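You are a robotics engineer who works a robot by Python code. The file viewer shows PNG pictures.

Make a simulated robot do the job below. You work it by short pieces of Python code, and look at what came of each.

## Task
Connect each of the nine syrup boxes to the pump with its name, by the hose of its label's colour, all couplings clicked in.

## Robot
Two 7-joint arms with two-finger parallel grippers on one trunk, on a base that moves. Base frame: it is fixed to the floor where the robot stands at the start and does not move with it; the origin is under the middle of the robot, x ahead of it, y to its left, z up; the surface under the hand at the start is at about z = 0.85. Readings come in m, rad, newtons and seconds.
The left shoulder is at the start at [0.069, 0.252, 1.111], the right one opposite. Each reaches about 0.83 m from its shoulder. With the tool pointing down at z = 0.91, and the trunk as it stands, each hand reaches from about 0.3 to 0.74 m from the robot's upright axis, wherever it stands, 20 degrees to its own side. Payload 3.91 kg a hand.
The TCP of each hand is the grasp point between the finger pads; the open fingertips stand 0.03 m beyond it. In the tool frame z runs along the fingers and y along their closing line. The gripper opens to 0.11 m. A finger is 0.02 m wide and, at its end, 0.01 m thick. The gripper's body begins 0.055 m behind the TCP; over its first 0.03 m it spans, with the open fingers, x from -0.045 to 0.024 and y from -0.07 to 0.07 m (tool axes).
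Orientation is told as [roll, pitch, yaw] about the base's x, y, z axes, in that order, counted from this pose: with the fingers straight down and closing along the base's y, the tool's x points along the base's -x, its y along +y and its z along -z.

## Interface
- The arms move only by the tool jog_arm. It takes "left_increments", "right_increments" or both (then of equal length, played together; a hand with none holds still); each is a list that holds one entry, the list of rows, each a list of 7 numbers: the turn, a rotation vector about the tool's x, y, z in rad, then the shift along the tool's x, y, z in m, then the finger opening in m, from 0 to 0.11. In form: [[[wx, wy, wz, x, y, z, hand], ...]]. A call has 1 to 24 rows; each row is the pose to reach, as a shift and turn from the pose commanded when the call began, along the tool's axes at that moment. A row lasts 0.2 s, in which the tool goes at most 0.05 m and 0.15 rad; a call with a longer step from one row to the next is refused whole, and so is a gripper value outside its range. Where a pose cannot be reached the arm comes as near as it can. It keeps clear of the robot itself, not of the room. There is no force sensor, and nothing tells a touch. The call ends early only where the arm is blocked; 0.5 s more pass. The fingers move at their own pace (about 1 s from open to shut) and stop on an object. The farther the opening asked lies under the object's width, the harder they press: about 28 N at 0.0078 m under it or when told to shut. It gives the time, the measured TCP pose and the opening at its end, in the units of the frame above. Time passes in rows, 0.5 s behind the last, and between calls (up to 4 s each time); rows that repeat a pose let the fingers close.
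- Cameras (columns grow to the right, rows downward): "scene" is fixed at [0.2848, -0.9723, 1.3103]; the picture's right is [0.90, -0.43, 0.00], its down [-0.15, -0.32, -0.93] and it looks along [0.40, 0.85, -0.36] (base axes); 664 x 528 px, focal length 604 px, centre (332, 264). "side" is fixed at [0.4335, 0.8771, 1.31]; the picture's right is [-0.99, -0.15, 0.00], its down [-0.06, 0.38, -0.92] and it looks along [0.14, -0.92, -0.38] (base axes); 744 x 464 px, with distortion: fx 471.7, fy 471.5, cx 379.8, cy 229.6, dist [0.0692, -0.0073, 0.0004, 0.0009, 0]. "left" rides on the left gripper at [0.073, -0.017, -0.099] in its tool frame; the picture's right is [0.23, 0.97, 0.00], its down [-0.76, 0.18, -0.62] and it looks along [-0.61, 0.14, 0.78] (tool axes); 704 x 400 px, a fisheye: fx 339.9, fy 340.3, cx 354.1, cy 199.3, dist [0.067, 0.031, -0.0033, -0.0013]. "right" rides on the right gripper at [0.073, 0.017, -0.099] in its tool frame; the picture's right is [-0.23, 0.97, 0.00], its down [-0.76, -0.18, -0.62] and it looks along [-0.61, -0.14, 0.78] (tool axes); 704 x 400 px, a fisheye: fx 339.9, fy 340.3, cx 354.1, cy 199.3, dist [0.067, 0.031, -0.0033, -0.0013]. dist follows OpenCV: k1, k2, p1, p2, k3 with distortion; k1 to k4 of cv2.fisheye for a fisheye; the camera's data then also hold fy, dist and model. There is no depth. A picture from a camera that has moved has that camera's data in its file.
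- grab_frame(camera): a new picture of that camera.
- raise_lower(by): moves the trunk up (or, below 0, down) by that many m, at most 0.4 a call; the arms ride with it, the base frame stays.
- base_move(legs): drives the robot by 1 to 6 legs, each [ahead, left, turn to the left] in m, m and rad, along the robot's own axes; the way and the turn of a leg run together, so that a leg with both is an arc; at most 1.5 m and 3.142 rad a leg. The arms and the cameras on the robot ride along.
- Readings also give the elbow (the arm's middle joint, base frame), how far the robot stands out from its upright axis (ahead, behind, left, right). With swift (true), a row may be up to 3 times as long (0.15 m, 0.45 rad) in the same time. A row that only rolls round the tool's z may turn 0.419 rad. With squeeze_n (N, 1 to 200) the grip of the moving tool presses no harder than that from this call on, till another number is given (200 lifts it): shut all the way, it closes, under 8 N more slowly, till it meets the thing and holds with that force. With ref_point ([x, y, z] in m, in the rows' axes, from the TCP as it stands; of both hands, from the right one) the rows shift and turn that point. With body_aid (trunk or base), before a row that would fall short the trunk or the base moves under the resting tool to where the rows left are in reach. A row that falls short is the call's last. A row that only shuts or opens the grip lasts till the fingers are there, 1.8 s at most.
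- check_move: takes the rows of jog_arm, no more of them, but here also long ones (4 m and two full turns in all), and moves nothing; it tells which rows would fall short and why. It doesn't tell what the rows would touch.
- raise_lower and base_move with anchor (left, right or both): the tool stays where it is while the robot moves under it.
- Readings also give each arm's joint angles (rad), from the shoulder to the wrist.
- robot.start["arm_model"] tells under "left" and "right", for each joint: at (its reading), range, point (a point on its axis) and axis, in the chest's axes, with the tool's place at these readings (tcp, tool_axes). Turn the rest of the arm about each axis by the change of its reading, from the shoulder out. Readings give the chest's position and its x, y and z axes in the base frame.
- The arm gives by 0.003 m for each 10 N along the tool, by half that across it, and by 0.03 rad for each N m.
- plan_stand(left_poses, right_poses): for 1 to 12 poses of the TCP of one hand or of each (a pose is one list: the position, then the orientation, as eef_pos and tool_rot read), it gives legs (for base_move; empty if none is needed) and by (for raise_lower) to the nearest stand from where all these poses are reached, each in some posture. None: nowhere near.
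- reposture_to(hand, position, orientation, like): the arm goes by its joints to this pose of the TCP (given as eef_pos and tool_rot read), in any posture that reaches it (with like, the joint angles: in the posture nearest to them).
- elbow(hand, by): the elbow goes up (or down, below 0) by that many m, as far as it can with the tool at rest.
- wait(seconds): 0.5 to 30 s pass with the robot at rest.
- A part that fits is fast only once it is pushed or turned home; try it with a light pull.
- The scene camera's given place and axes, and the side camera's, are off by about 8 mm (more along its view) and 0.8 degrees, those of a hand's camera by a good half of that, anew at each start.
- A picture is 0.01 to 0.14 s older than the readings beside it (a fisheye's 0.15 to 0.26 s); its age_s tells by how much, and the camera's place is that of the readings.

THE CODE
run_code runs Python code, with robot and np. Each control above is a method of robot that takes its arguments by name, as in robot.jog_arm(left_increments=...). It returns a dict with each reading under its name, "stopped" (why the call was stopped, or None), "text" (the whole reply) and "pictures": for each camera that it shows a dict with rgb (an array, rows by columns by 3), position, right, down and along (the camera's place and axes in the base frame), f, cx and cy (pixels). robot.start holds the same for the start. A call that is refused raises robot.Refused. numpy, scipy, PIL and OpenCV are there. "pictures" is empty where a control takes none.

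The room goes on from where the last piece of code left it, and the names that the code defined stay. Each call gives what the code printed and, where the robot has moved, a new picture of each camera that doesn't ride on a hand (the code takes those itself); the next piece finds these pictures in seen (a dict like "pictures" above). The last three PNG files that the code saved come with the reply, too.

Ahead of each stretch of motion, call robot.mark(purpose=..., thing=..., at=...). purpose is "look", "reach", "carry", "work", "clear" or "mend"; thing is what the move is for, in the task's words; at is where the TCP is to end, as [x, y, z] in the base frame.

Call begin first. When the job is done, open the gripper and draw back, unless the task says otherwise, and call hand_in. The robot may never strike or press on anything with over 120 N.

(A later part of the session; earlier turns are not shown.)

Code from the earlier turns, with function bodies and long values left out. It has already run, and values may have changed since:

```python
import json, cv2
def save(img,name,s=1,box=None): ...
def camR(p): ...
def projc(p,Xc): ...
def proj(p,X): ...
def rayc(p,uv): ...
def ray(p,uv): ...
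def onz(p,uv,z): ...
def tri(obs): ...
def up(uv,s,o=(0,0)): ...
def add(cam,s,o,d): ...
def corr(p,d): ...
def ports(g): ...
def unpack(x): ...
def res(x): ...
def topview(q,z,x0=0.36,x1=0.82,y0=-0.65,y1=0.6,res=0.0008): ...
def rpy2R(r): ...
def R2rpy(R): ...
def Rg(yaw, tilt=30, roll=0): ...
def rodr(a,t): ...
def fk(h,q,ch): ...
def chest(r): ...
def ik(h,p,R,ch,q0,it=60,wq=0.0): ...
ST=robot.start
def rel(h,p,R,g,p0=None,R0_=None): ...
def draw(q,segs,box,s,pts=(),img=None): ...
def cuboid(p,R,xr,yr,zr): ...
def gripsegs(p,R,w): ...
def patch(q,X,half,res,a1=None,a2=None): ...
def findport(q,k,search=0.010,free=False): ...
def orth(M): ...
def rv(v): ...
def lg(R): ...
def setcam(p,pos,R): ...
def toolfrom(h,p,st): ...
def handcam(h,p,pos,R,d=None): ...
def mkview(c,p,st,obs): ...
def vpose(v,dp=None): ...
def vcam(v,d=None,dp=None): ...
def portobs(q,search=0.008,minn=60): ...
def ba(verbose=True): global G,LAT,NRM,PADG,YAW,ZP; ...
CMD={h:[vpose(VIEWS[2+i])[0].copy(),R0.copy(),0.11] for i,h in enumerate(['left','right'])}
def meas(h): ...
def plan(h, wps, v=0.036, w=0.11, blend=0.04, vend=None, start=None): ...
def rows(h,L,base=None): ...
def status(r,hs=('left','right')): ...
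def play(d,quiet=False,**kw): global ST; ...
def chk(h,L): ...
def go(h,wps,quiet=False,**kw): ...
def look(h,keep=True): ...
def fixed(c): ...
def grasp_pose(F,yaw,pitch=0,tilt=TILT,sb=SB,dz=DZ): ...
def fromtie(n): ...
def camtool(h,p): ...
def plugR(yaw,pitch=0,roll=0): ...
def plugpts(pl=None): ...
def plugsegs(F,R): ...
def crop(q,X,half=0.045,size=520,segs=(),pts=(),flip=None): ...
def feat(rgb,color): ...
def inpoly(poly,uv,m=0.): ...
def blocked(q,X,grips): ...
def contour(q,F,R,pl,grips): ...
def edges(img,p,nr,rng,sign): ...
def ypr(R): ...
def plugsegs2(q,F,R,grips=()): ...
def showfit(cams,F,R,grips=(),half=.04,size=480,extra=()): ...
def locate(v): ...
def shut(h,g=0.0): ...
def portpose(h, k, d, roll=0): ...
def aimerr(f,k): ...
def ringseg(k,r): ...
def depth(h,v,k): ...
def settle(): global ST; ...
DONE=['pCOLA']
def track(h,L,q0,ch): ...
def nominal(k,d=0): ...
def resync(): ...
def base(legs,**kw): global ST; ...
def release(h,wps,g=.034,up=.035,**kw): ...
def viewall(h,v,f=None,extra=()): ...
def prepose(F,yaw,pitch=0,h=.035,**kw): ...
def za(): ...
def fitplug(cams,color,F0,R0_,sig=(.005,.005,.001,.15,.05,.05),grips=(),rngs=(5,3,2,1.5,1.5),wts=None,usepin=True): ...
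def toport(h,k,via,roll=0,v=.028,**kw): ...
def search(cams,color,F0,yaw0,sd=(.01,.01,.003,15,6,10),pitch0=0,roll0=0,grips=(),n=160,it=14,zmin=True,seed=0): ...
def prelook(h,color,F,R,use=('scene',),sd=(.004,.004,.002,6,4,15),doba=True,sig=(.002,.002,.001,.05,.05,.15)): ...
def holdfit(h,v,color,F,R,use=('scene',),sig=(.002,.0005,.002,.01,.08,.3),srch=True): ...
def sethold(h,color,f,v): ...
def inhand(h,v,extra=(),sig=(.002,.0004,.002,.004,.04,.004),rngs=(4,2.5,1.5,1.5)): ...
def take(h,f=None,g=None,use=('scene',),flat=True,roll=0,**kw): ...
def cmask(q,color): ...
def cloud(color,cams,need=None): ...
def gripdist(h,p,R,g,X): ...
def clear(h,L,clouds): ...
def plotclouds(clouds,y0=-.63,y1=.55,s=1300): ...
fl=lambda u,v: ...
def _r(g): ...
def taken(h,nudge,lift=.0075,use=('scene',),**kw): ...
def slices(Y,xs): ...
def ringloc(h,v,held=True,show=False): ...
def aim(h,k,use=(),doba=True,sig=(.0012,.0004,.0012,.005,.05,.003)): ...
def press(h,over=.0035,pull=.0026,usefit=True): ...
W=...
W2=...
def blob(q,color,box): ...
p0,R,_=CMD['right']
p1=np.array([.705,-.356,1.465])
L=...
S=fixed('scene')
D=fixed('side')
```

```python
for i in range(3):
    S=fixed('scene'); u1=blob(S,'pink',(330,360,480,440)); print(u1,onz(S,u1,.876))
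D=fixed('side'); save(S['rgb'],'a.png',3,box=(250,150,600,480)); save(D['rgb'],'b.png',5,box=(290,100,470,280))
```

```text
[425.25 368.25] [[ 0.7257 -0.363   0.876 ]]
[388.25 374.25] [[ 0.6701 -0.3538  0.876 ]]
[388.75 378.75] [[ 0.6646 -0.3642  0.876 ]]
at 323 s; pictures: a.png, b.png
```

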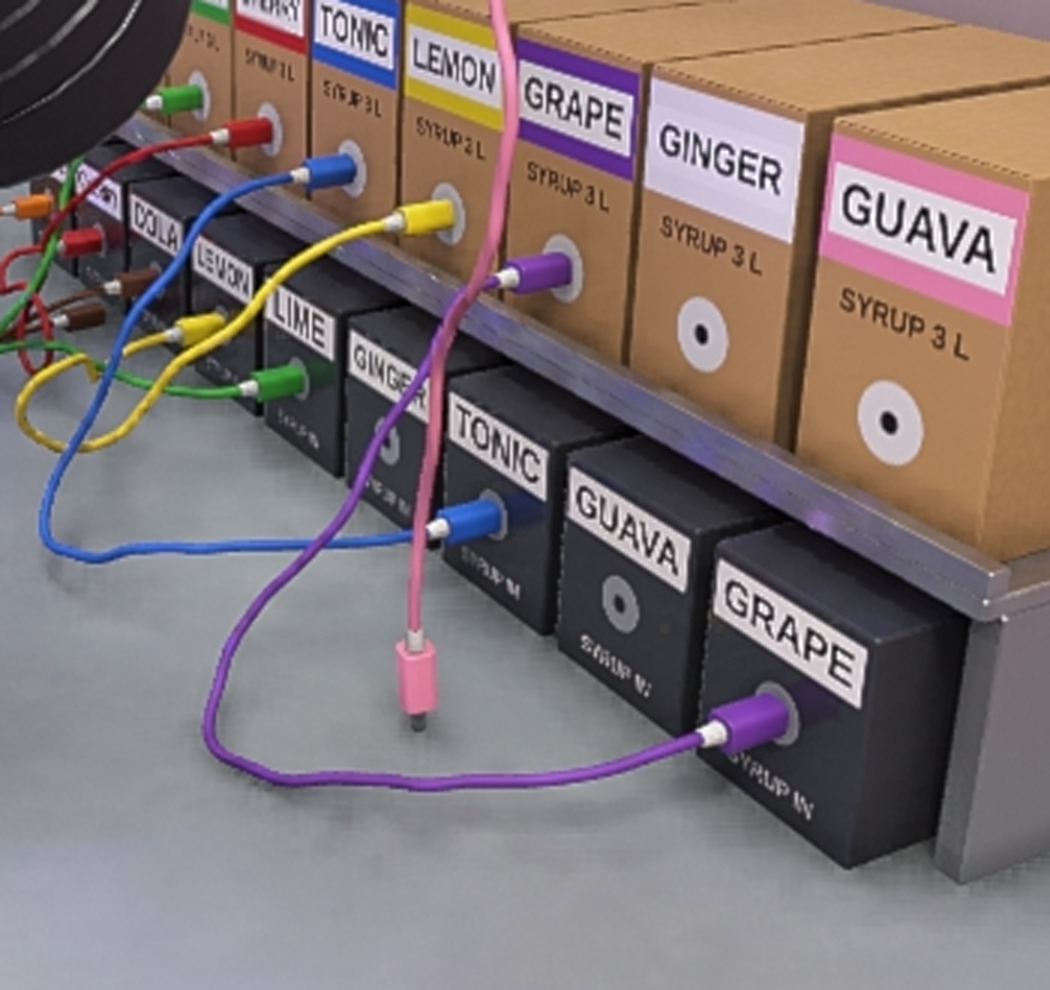

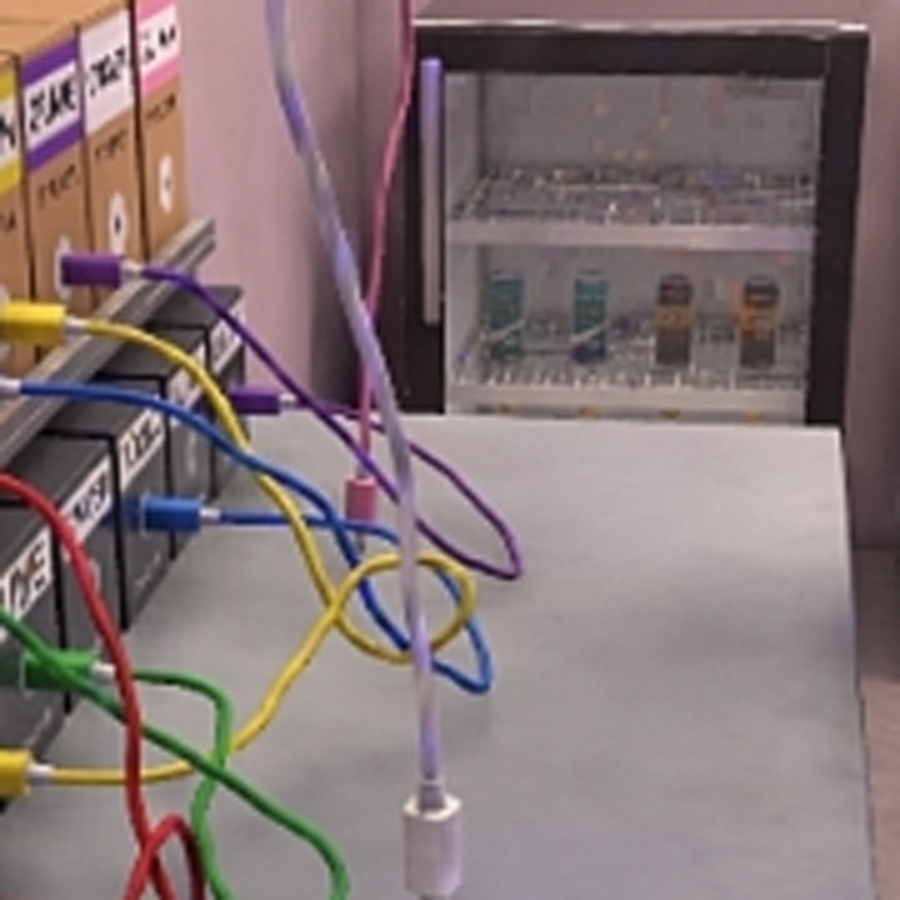

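```python
robot.mark(purpose='carry',thing='pink hose coupling to the GUAVA box, laying the hose down',at=portpose('right','bGUAVA',.027)[0].tolist())
p0,R,_=CMD['right']
L=[(p0+[-.002,0,-.006],R,0),(p0+[-.005,0,-.014],R,0),(p0+[-.010,-.001,-.023],R,0),(p0+[-.018,-.002,-.033],R,0)]
L+=plan('right',[(np.array([.63,-.372,1.315]),Rg(0,63),0),(np.array([.565,-.405,1.24]),Rg(0,50),0),(np.array([.565,-.45,1.17]),Rg(0,40),0)],start=L[-1],v=.018)
print(chk('right',L)); play({'right':L})
S=fixed('scene'); D=fixed('side'); save(S['rgb'],'a.png',3,box=(200,150,600,500)); save(D['rgb'],'b.png',5,box=(290,100,470,280))
```

```text
every row is in reach
right at [ 0.5656 -0.451   1.17  ] rot [ -0.2 -40.3   0.3] err mm [ 0.6 -1.   0. ] deg [-0.13 -0.28  0.18] grip 0.0149 elbow [ 0.34 -0.7   1.16] q [ 2.27  0.94 -1.09  2.08  1.34 -1.76  1.04]
at 328 s; pictures: scene, side, a.png, b.png
```

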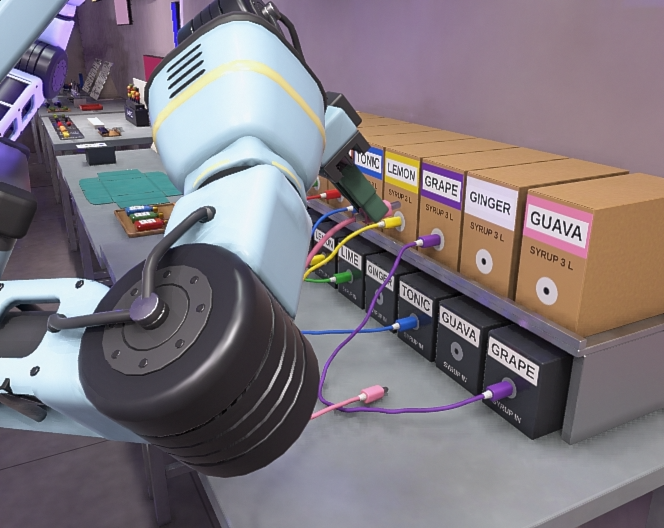

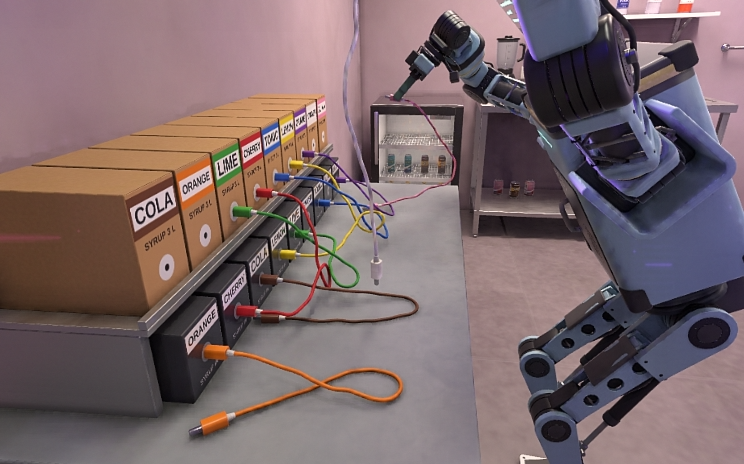

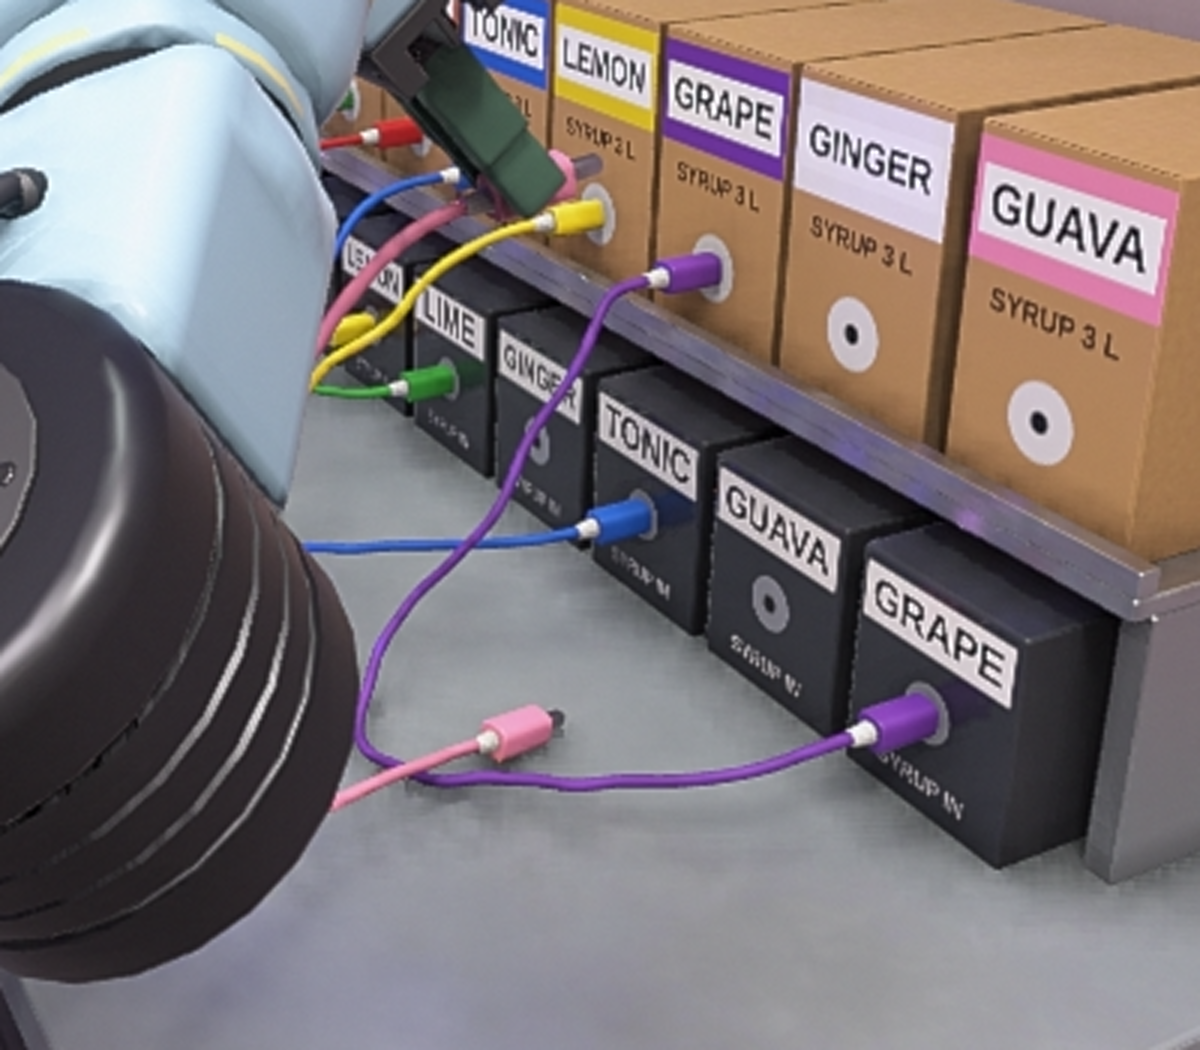

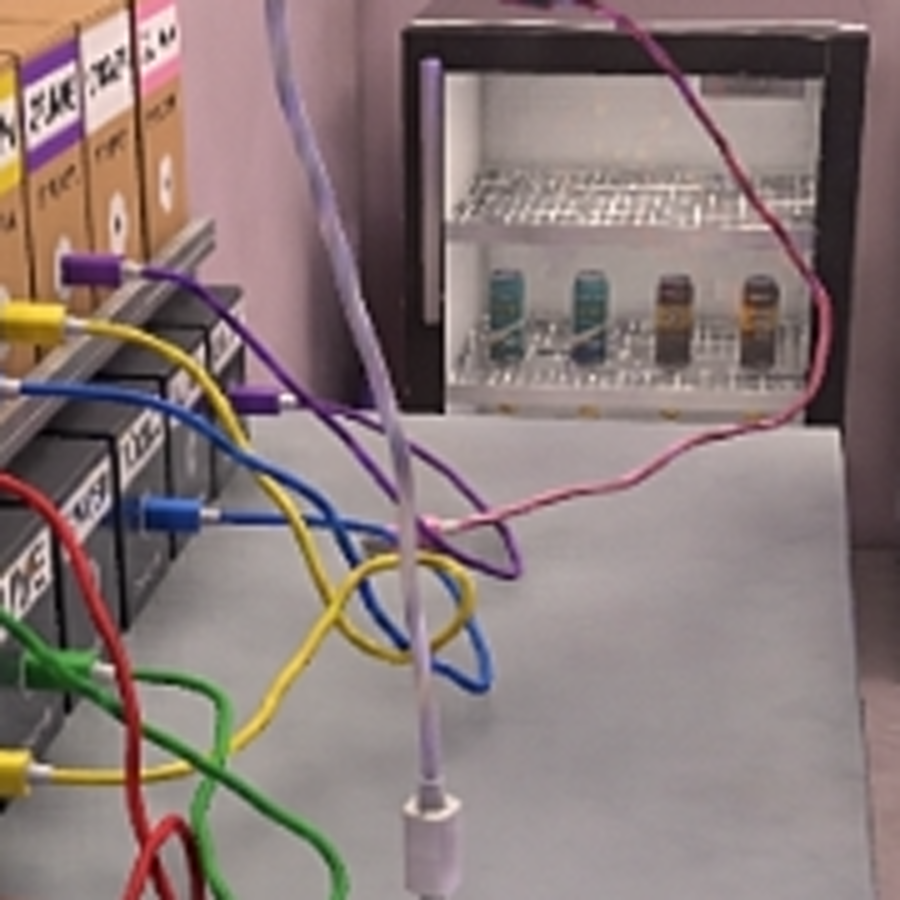

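```python
toport('right','bGUAVA',[(np.array([.63,-.485,1.10]),Rg(0,34),0)],v=.022)
f=aim('right','bGUAVA',use=('scene',))
```

```text
right at [ 0.7462 -0.4908  1.0562] rot [ -0.3 -32.2   1.4] err mm [ 1.7 -0.4  2. ] deg [-0.29 -0.14  0.26] grip 0.0149 elbow [ 0.39 -0.65  1.12] q [ 2.09  0.74 -1.25  1.4   1.19 -1.44  0.61]
rings [('bGRAPE', 18), ('bGINGER', 48), ('bGUAVA', 12)] tip moved [ 0.14  0.16 -0.02] bias 0.07 med 0.09
ports ['bGINGER'] dp [ 1.1 -1.3  0.6  0.5 -0.1 -0.1] act-cmd [ 0.3 -1.7  0.8]
aim by hold [-12.9  -1.7   1. ] by fit [-12.6  -1.9   1.3] [ 1.1  1.  -0.3] shift [ 0.3 -0.3  0.1  1.7 14.6  0.2] bias [ 0.9  0.   0.5 -0.1] med 0.12
at 331 s; pictures: scene, side, a.png, b.png
```

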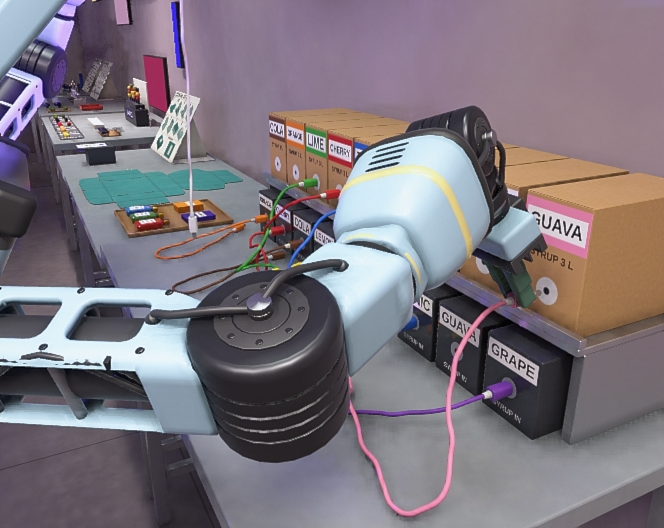

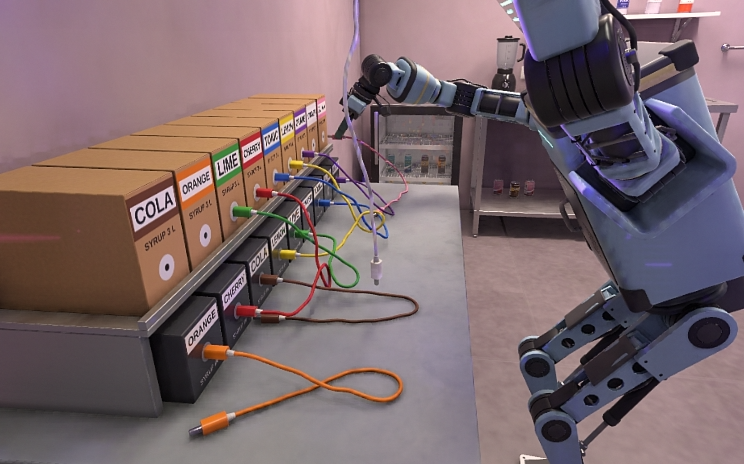

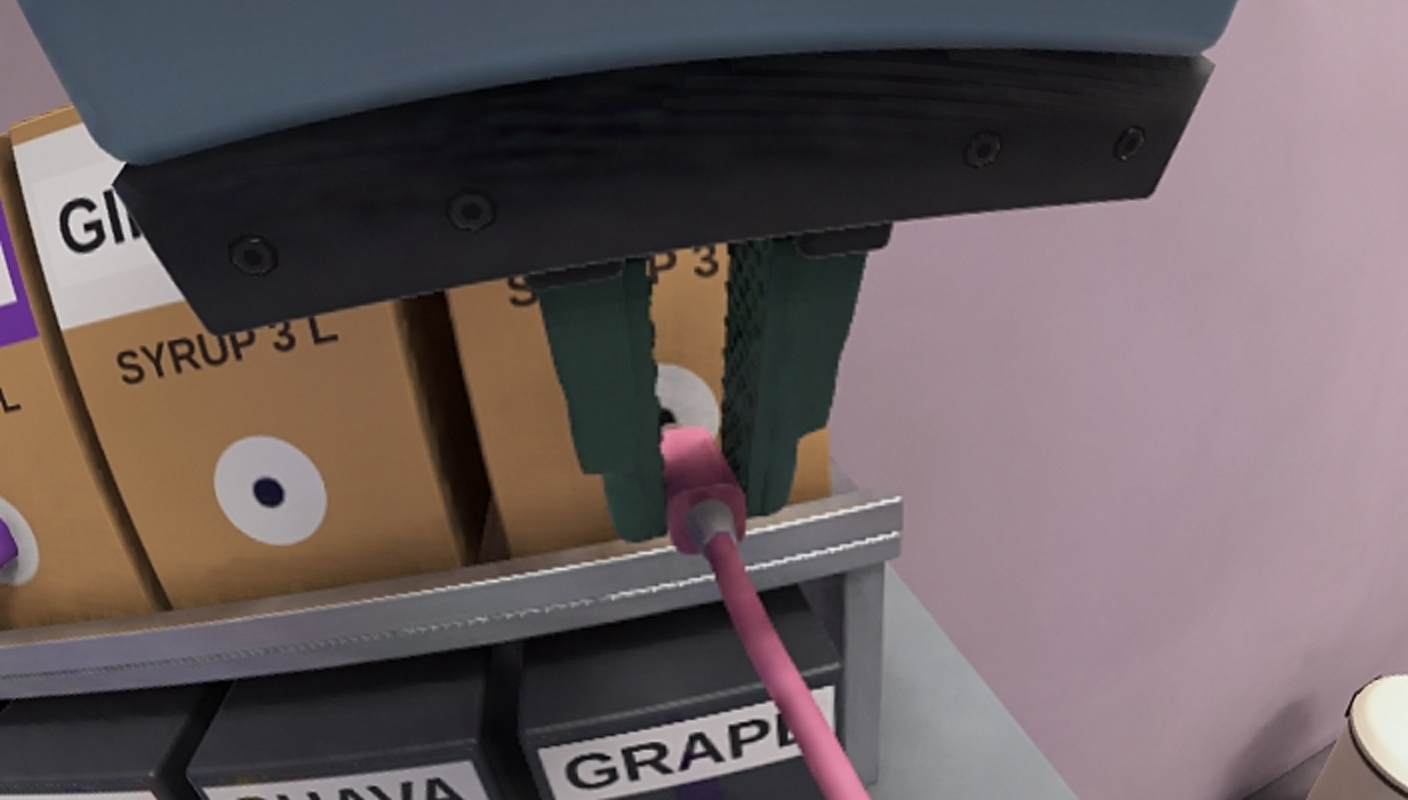

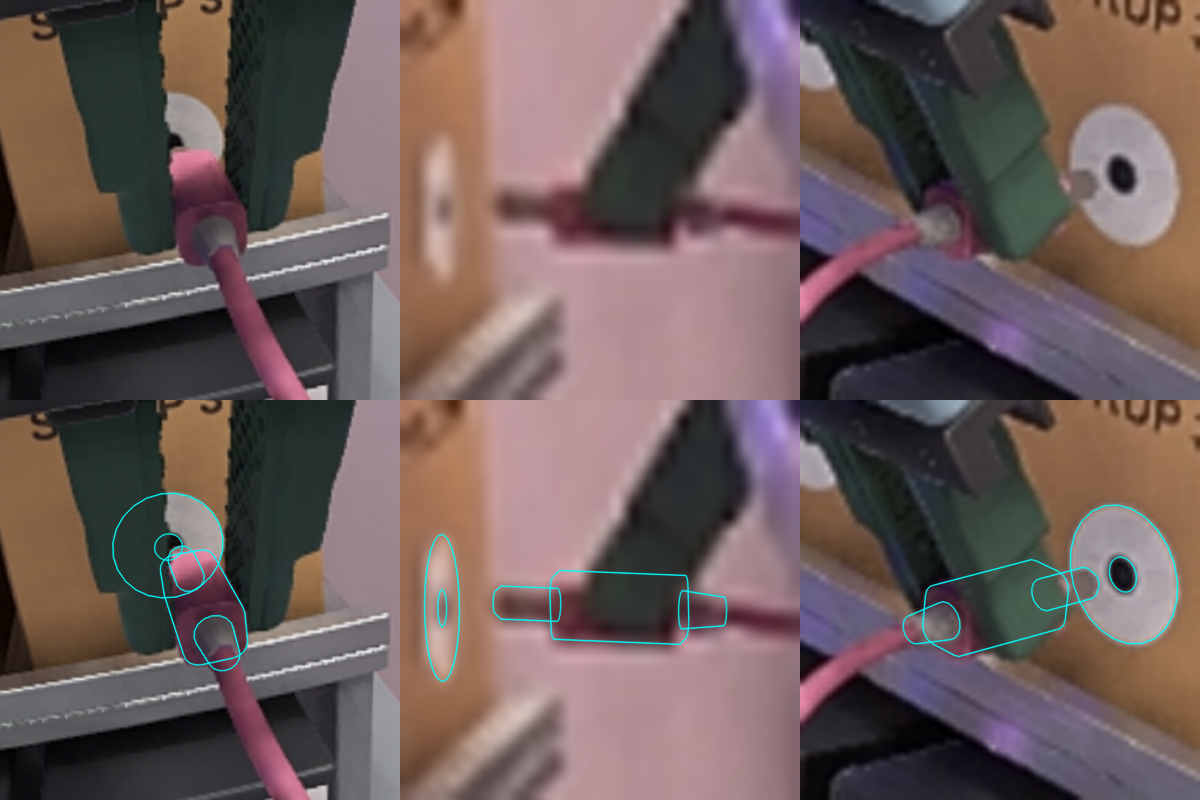

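```python
ok=press('right')
S=fixed('scene'); D=fixed('side'); save(S['rgb'],'a.png',3,box=(250,200,600,528)); save(D['rgb'],'c.png',6,box=(300,120,450,260))
```

```text
hold [-14.6  -0.3  37.1] tilt 31.2 roll 0
pressed: reading from seat [ 1.5 -0.8  1.7]
rings [('bGINGER', 48), ('bGUAVA', 7)] tip moved [-0.29 -0.09  0.22] bias -0.04 med 0.06
pulled by 2.6: reading [ 1.2 -0.8  1.2] face by ports [ 0.3 -0.  -0.2] ['bGINGER'] slip [-0.1  0.  -0.1  0.  -8.2  0.1] grip 0.0149
at 334 s; pictures: scene, side, b.png, a.png, c.png
```

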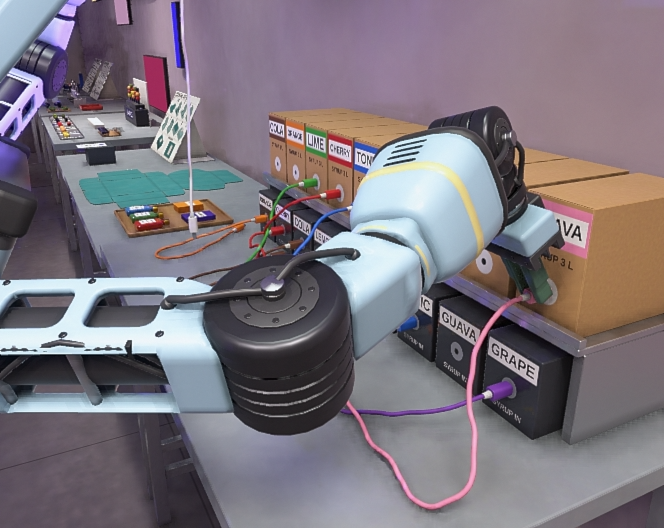

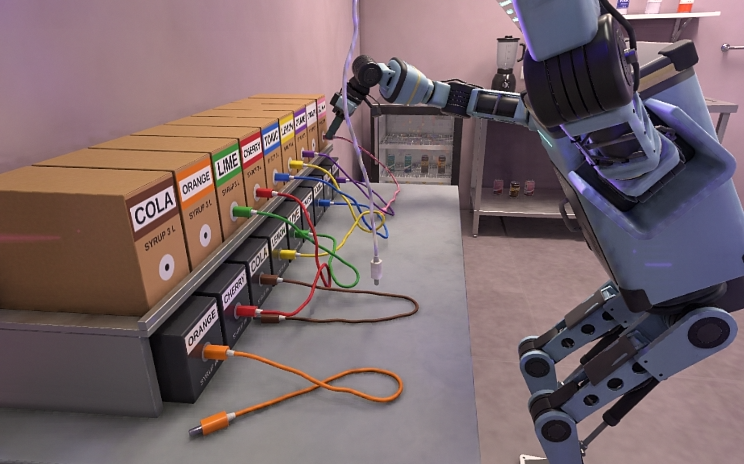

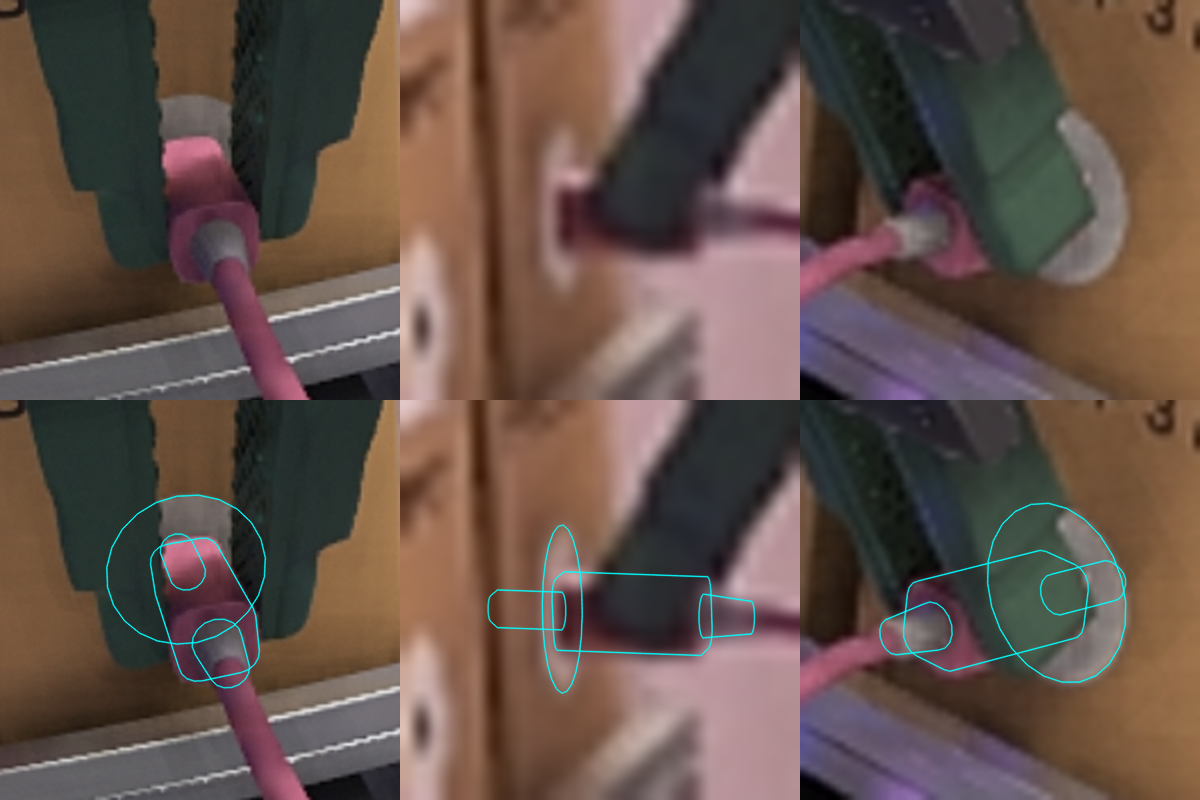

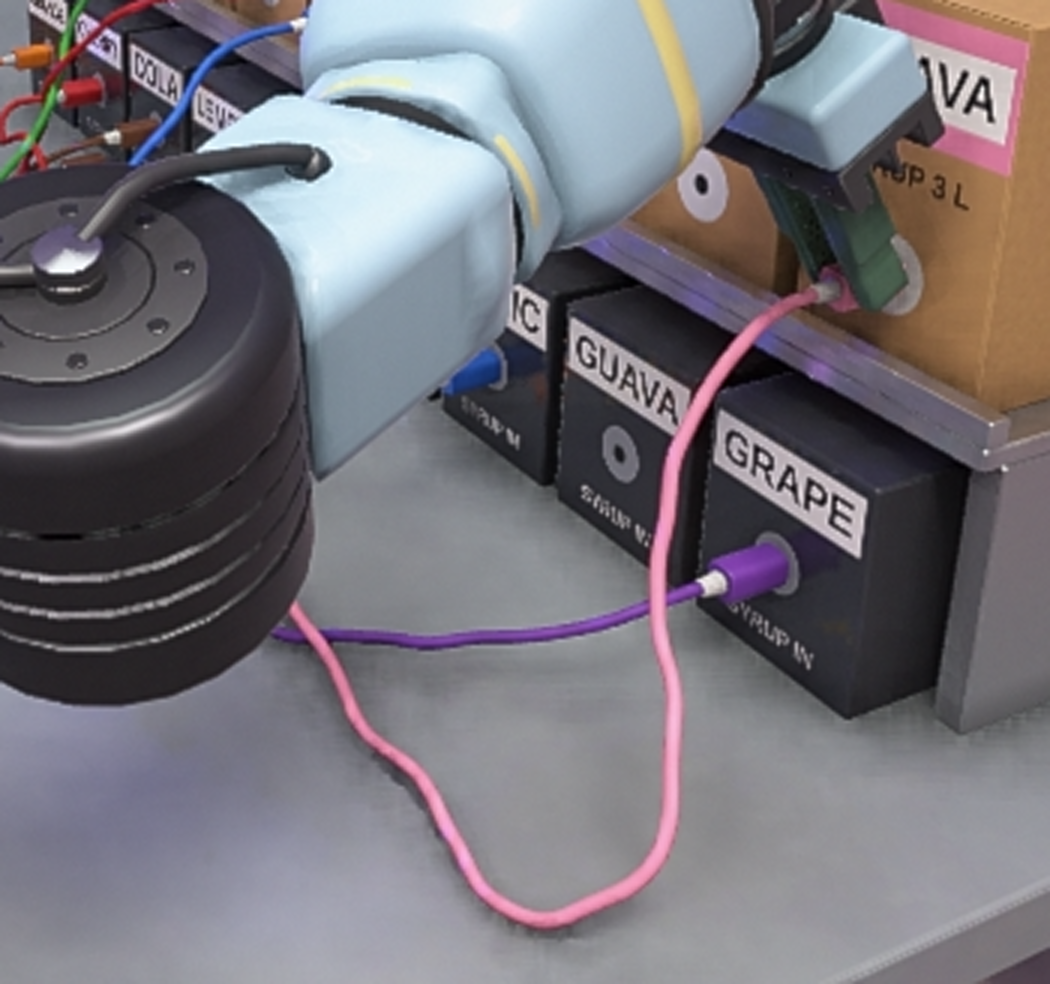

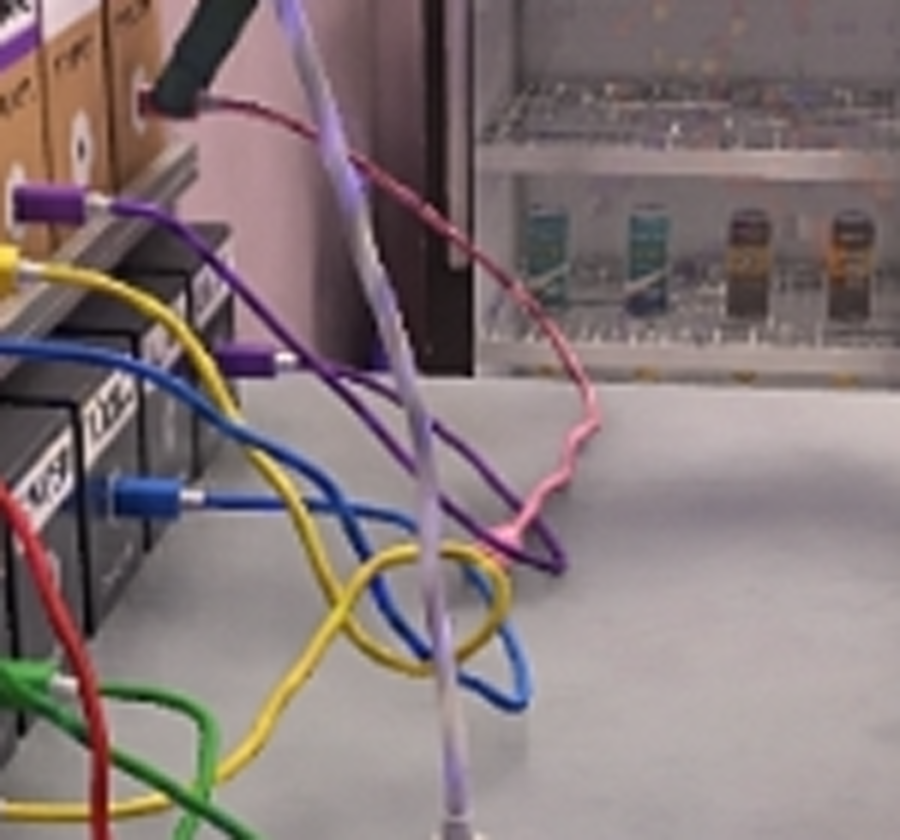

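```python
DONE.append('bGUAVA')
print(onz(D,np.array([300+500/6,120+545/6]),.862))
robot.mark(purpose='reach',thing='other pink hose coupling',at=[.588,-.395,.965])
L=release('right',[(np.array([.69,-.47,1.12]),Rg(12),.028),(np.array([.605,-.425,1.05]),Rg(55),.028),(np.array([.588,-.395,.965]),Rg(75),.028)],g=.028,v=.032)
play({'right':L}); settle()
v=locate(look('right',False)); ringloc('right',v,held=False); q=vcam(v); S=fixed('scene'); D=fixed('side')
save(q['rgb'][::-1,::-1],'a.png',2); save(topview(q,.86,x0=.48,x1=.72,y0=-.45,y1=-.15,res=.0004),'b.png')
```

```text
[[ 0.6014 -0.3303  0.862 ]]
right at [ 0.5881 -0.3958  0.9654] rot [  0.  -30.   74.8] err mm [ 0.1 -0.8  0.4] deg [ 0.02 -0.01 -0.17] grip 0.0278 elbow [ 0.35 -0.7   1.06] q [ 1.82  0.93 -1.16  1.84  1.7  -1.33 -0.44]
rings [('pGUAVA', 48), ('pGRAPE', 14)] tip moved [-0.45 -0.36  0.23] bias -0.03 med 0.07
at 339 s; pictures: scene, side, a.png, b.png
```

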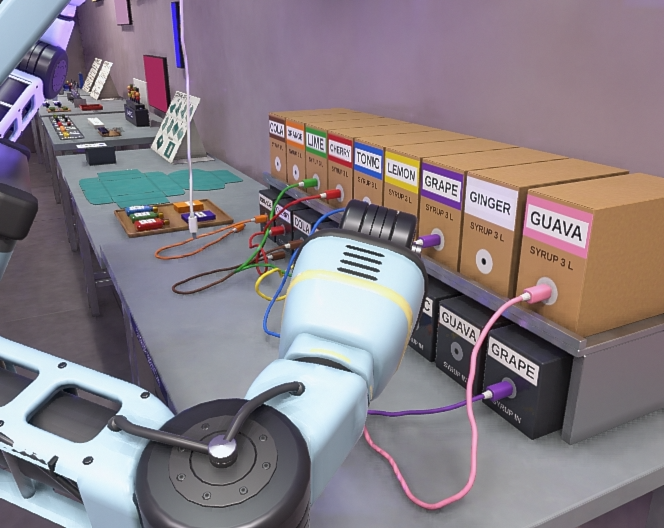

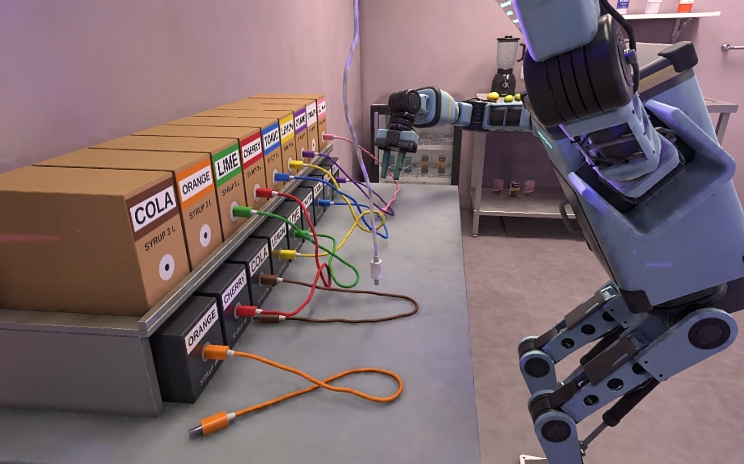

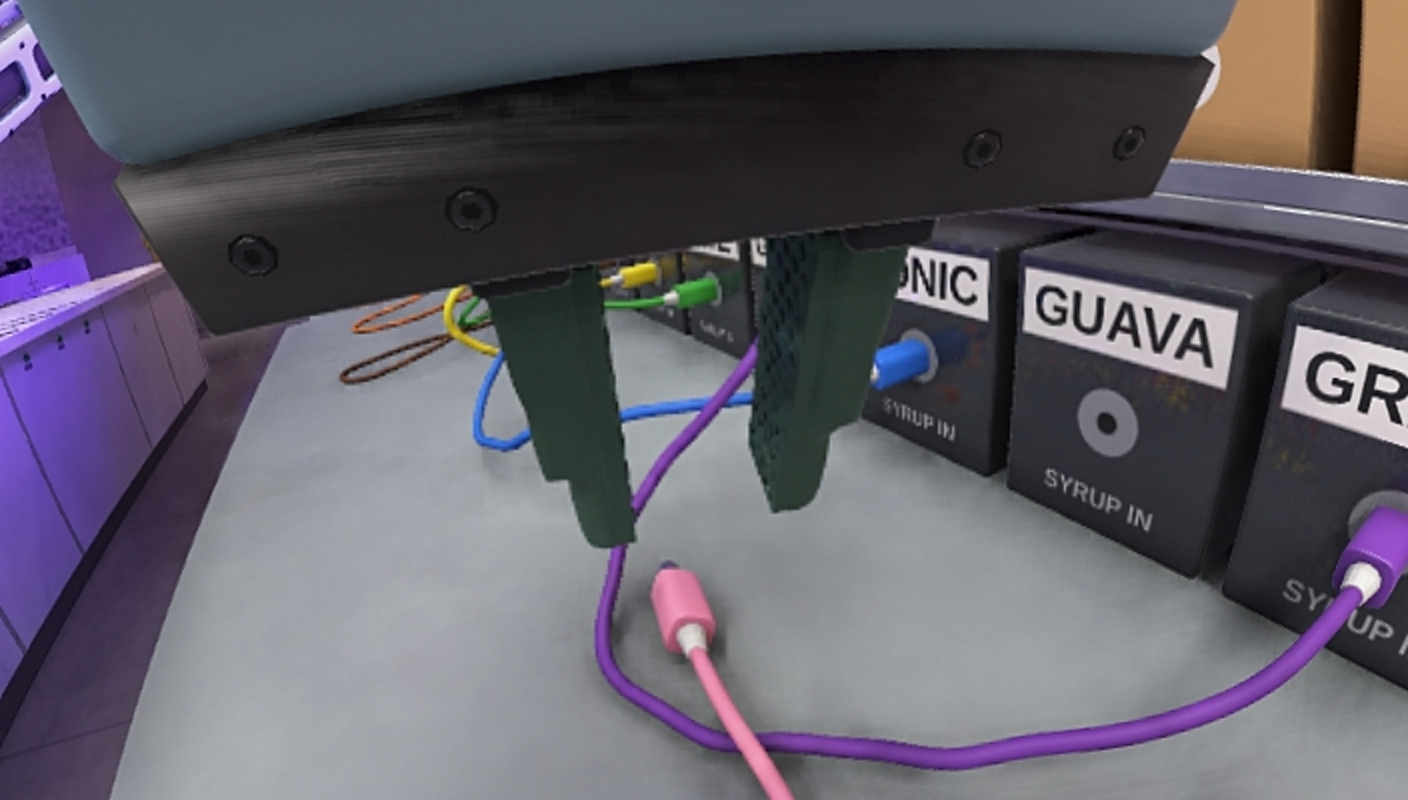

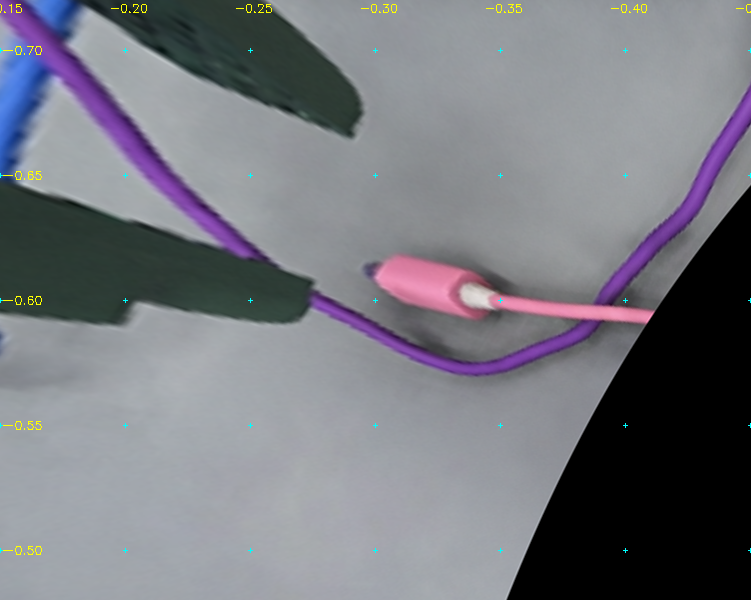

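```python
gr=[(*vpose(v),ST['right_grip_width'])]
f0=search([q],'pink',[.610,-.311,za()+.001],77,sd=(.003,.004,.001,4,4,15),pitch0=-3,grips=gr,n=140,it=12)
f1=fitplug([q],'pink',f0['F'],f0['R'],sig=(.003,.002,.001,.05,.06,.2),grips=gr,rngs=(3,2,1.5,1.5)); print(f0['F'],ypr(f0['R']),f1['F'],ypr(f1['R']))
y,pt,_=ypr(f1['R']); pp,Rp=prepose(f1['F'],y,pt if abs(pt)>1.5 else 0,dz=-.001,h=.03)
robot.mark(purpose='reach',thing='other pink hose coupling',at=pp.tolist())
go('right',[(pp,Rp,.024)],v=.02)
f=prelook('right','pink',f1['F'],f1['R'],use=(q,),sd=(.002,.002,.001,3,3,8),sig=(.002,.002,.001,.05,.08,.2))
```

```text
[ 0.6088 -0.3106  0.859 ] [76.5 -3.1 22.1] [ 0.6087 -0.3111  0.859 ] [76.3 -4.3 26.8]
right at [ 0.6005 -0.3499  0.915 ] rot [ -0.2 -25.5  76.4] err mm [ 0.6 -2.9 -1.1] deg [-0.23 -0.1   0.  ] grip 0.0246 elbow [ 0.38 -0.66  1.04] q [ 1.79  0.77 -1.23  1.77  1.56 -1.33 -0.39]
ports ['pGUAVA'] dp [ 0.2 -0.8 -0.2 -0.   0.  -0.2] act-cmd [ 0.5 -2.8 -0.1]
search [ 0.6088 -0.3108  0.8593] [76.4 -3.7 28.2] 0.88
plug [ 0.6087 -0.3114  0.8594] [76.2 -4.2 27.5] sd [ 1.2  0.5  0.7  7.9  9.8 41.9] med 0.14 za 0.8579
at 341 s; pictures: scene, side, a.png, b.png
```

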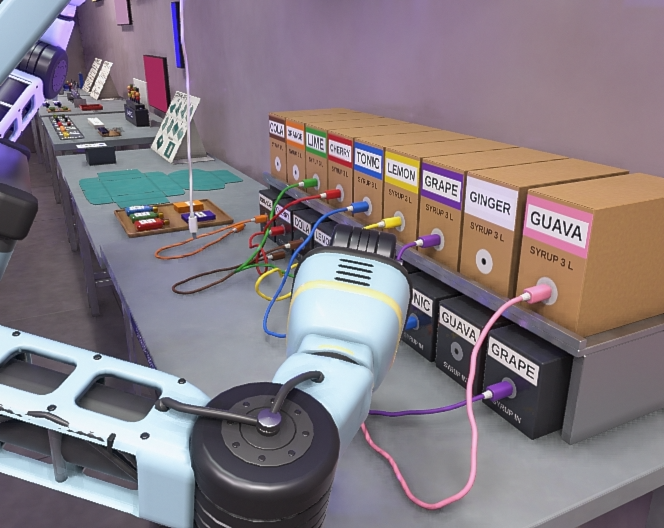

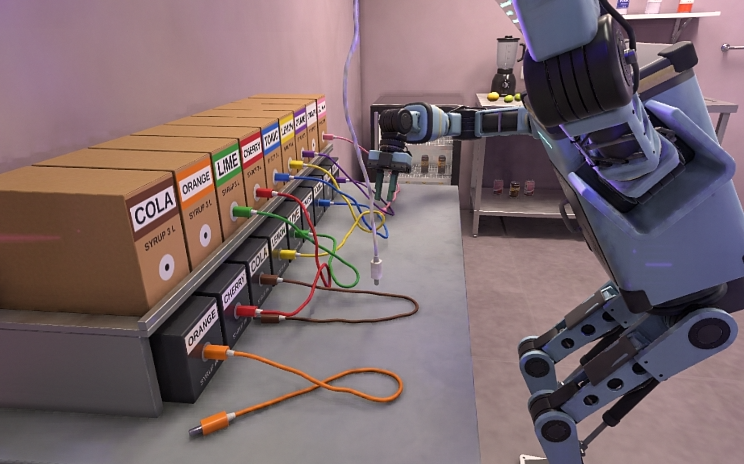

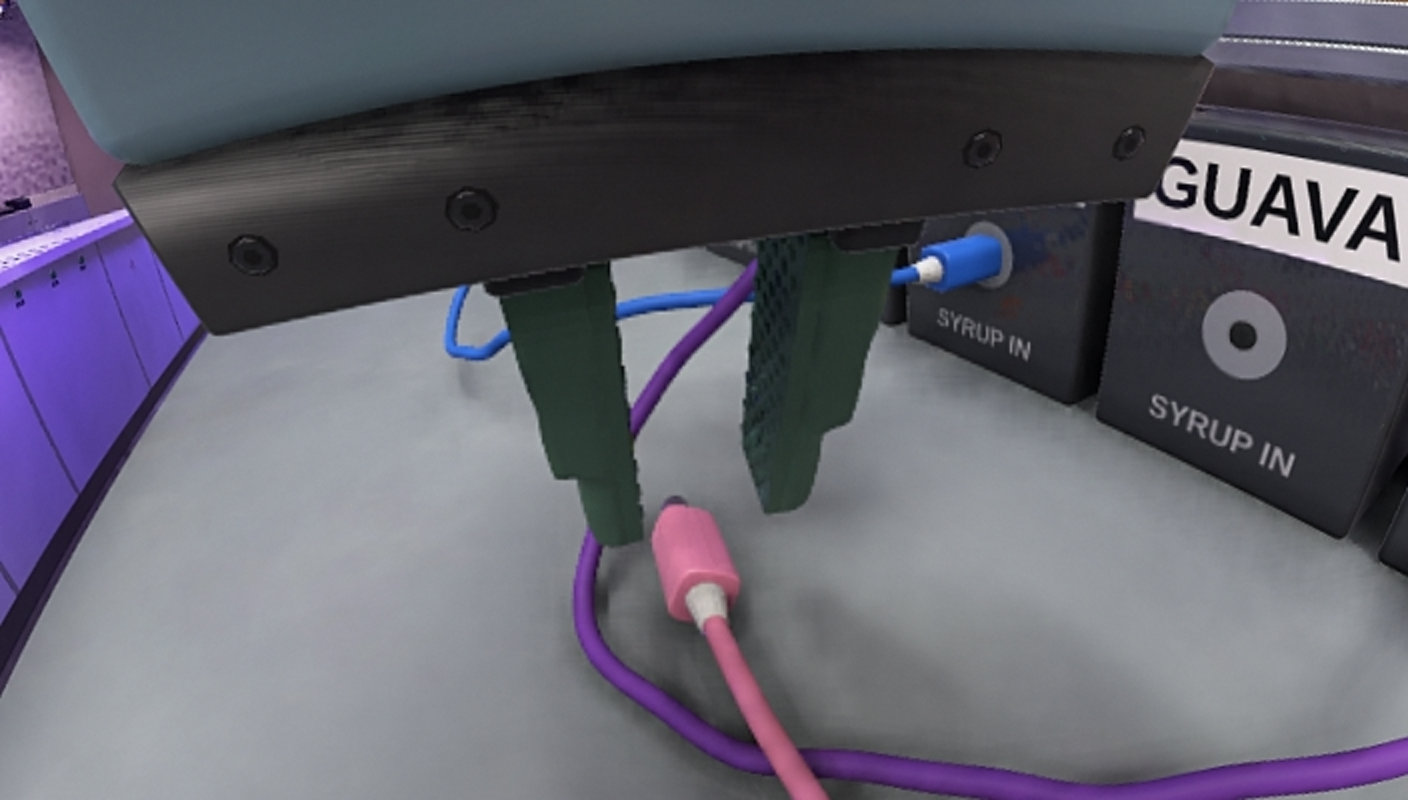

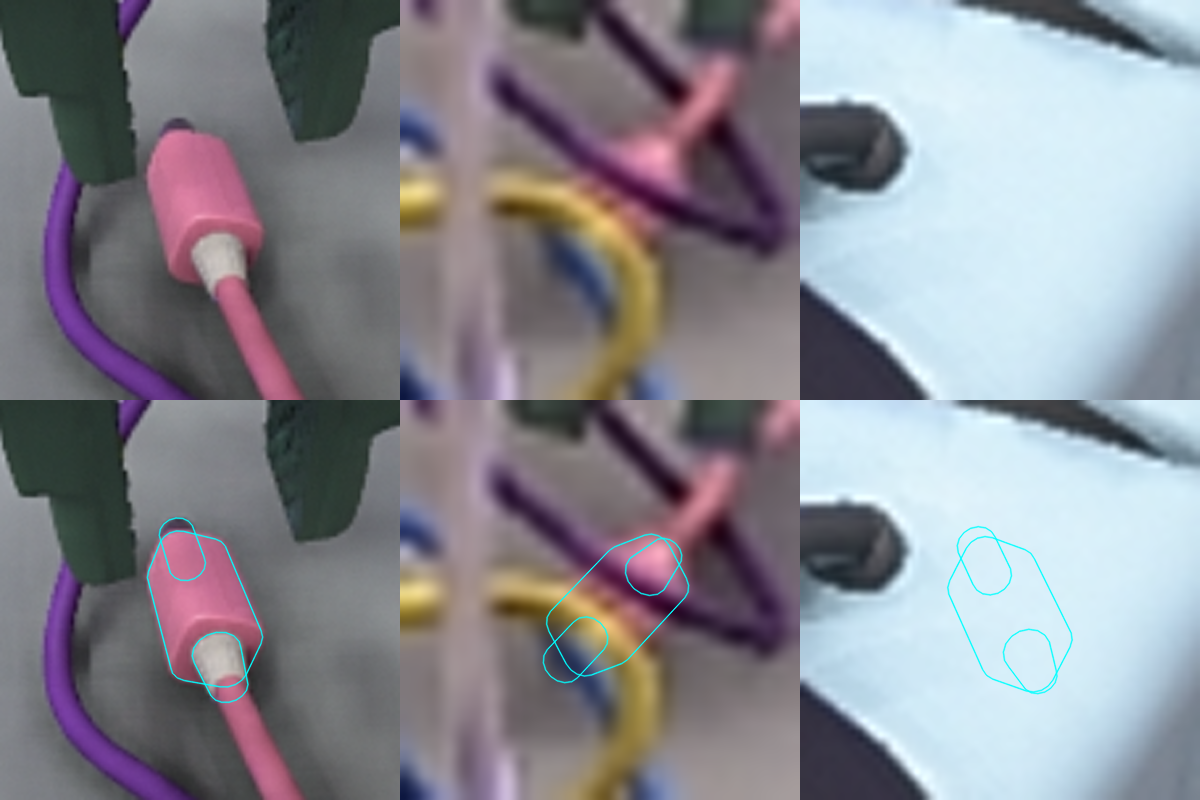

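```python
pg,_=grasp_pose(f['F'],ypr(f['R'])[0],-4.2,dz=-.0015)
robot.mark(purpose='reach',thing='other pink hose coupling',at=pg.tolist())
v=take('right',flat=False,dz=-.0015,sb=.0145,use=())
```

```text
right at [ 0.6015 -0.3362  0.8861] rot [ -0.2 -25.5  76.4] err mm [-0.1 -0.9  0. ] deg [-0.33 -0.08  0.1 ] grip 0.0169 elbow [ 0.38 -0.65  1.03] q [ 1.76  0.74 -1.28  1.75  1.51 -1.26 -0.39]
tcp-aim [-0.5  0.6 -0.6] ['pGUAVA']
plug [ 0.608  -0.3114  0.8594] [76.5 -4.8 27.9] shift [  -0.2   -0.    -0.    -2.8  -10.8 -209.2] med 0.16
hold [-13.1  -0.   35. ] tilt 30.2 roll 28
at 343 s; pictures: scene, side, a.png, b.png
```

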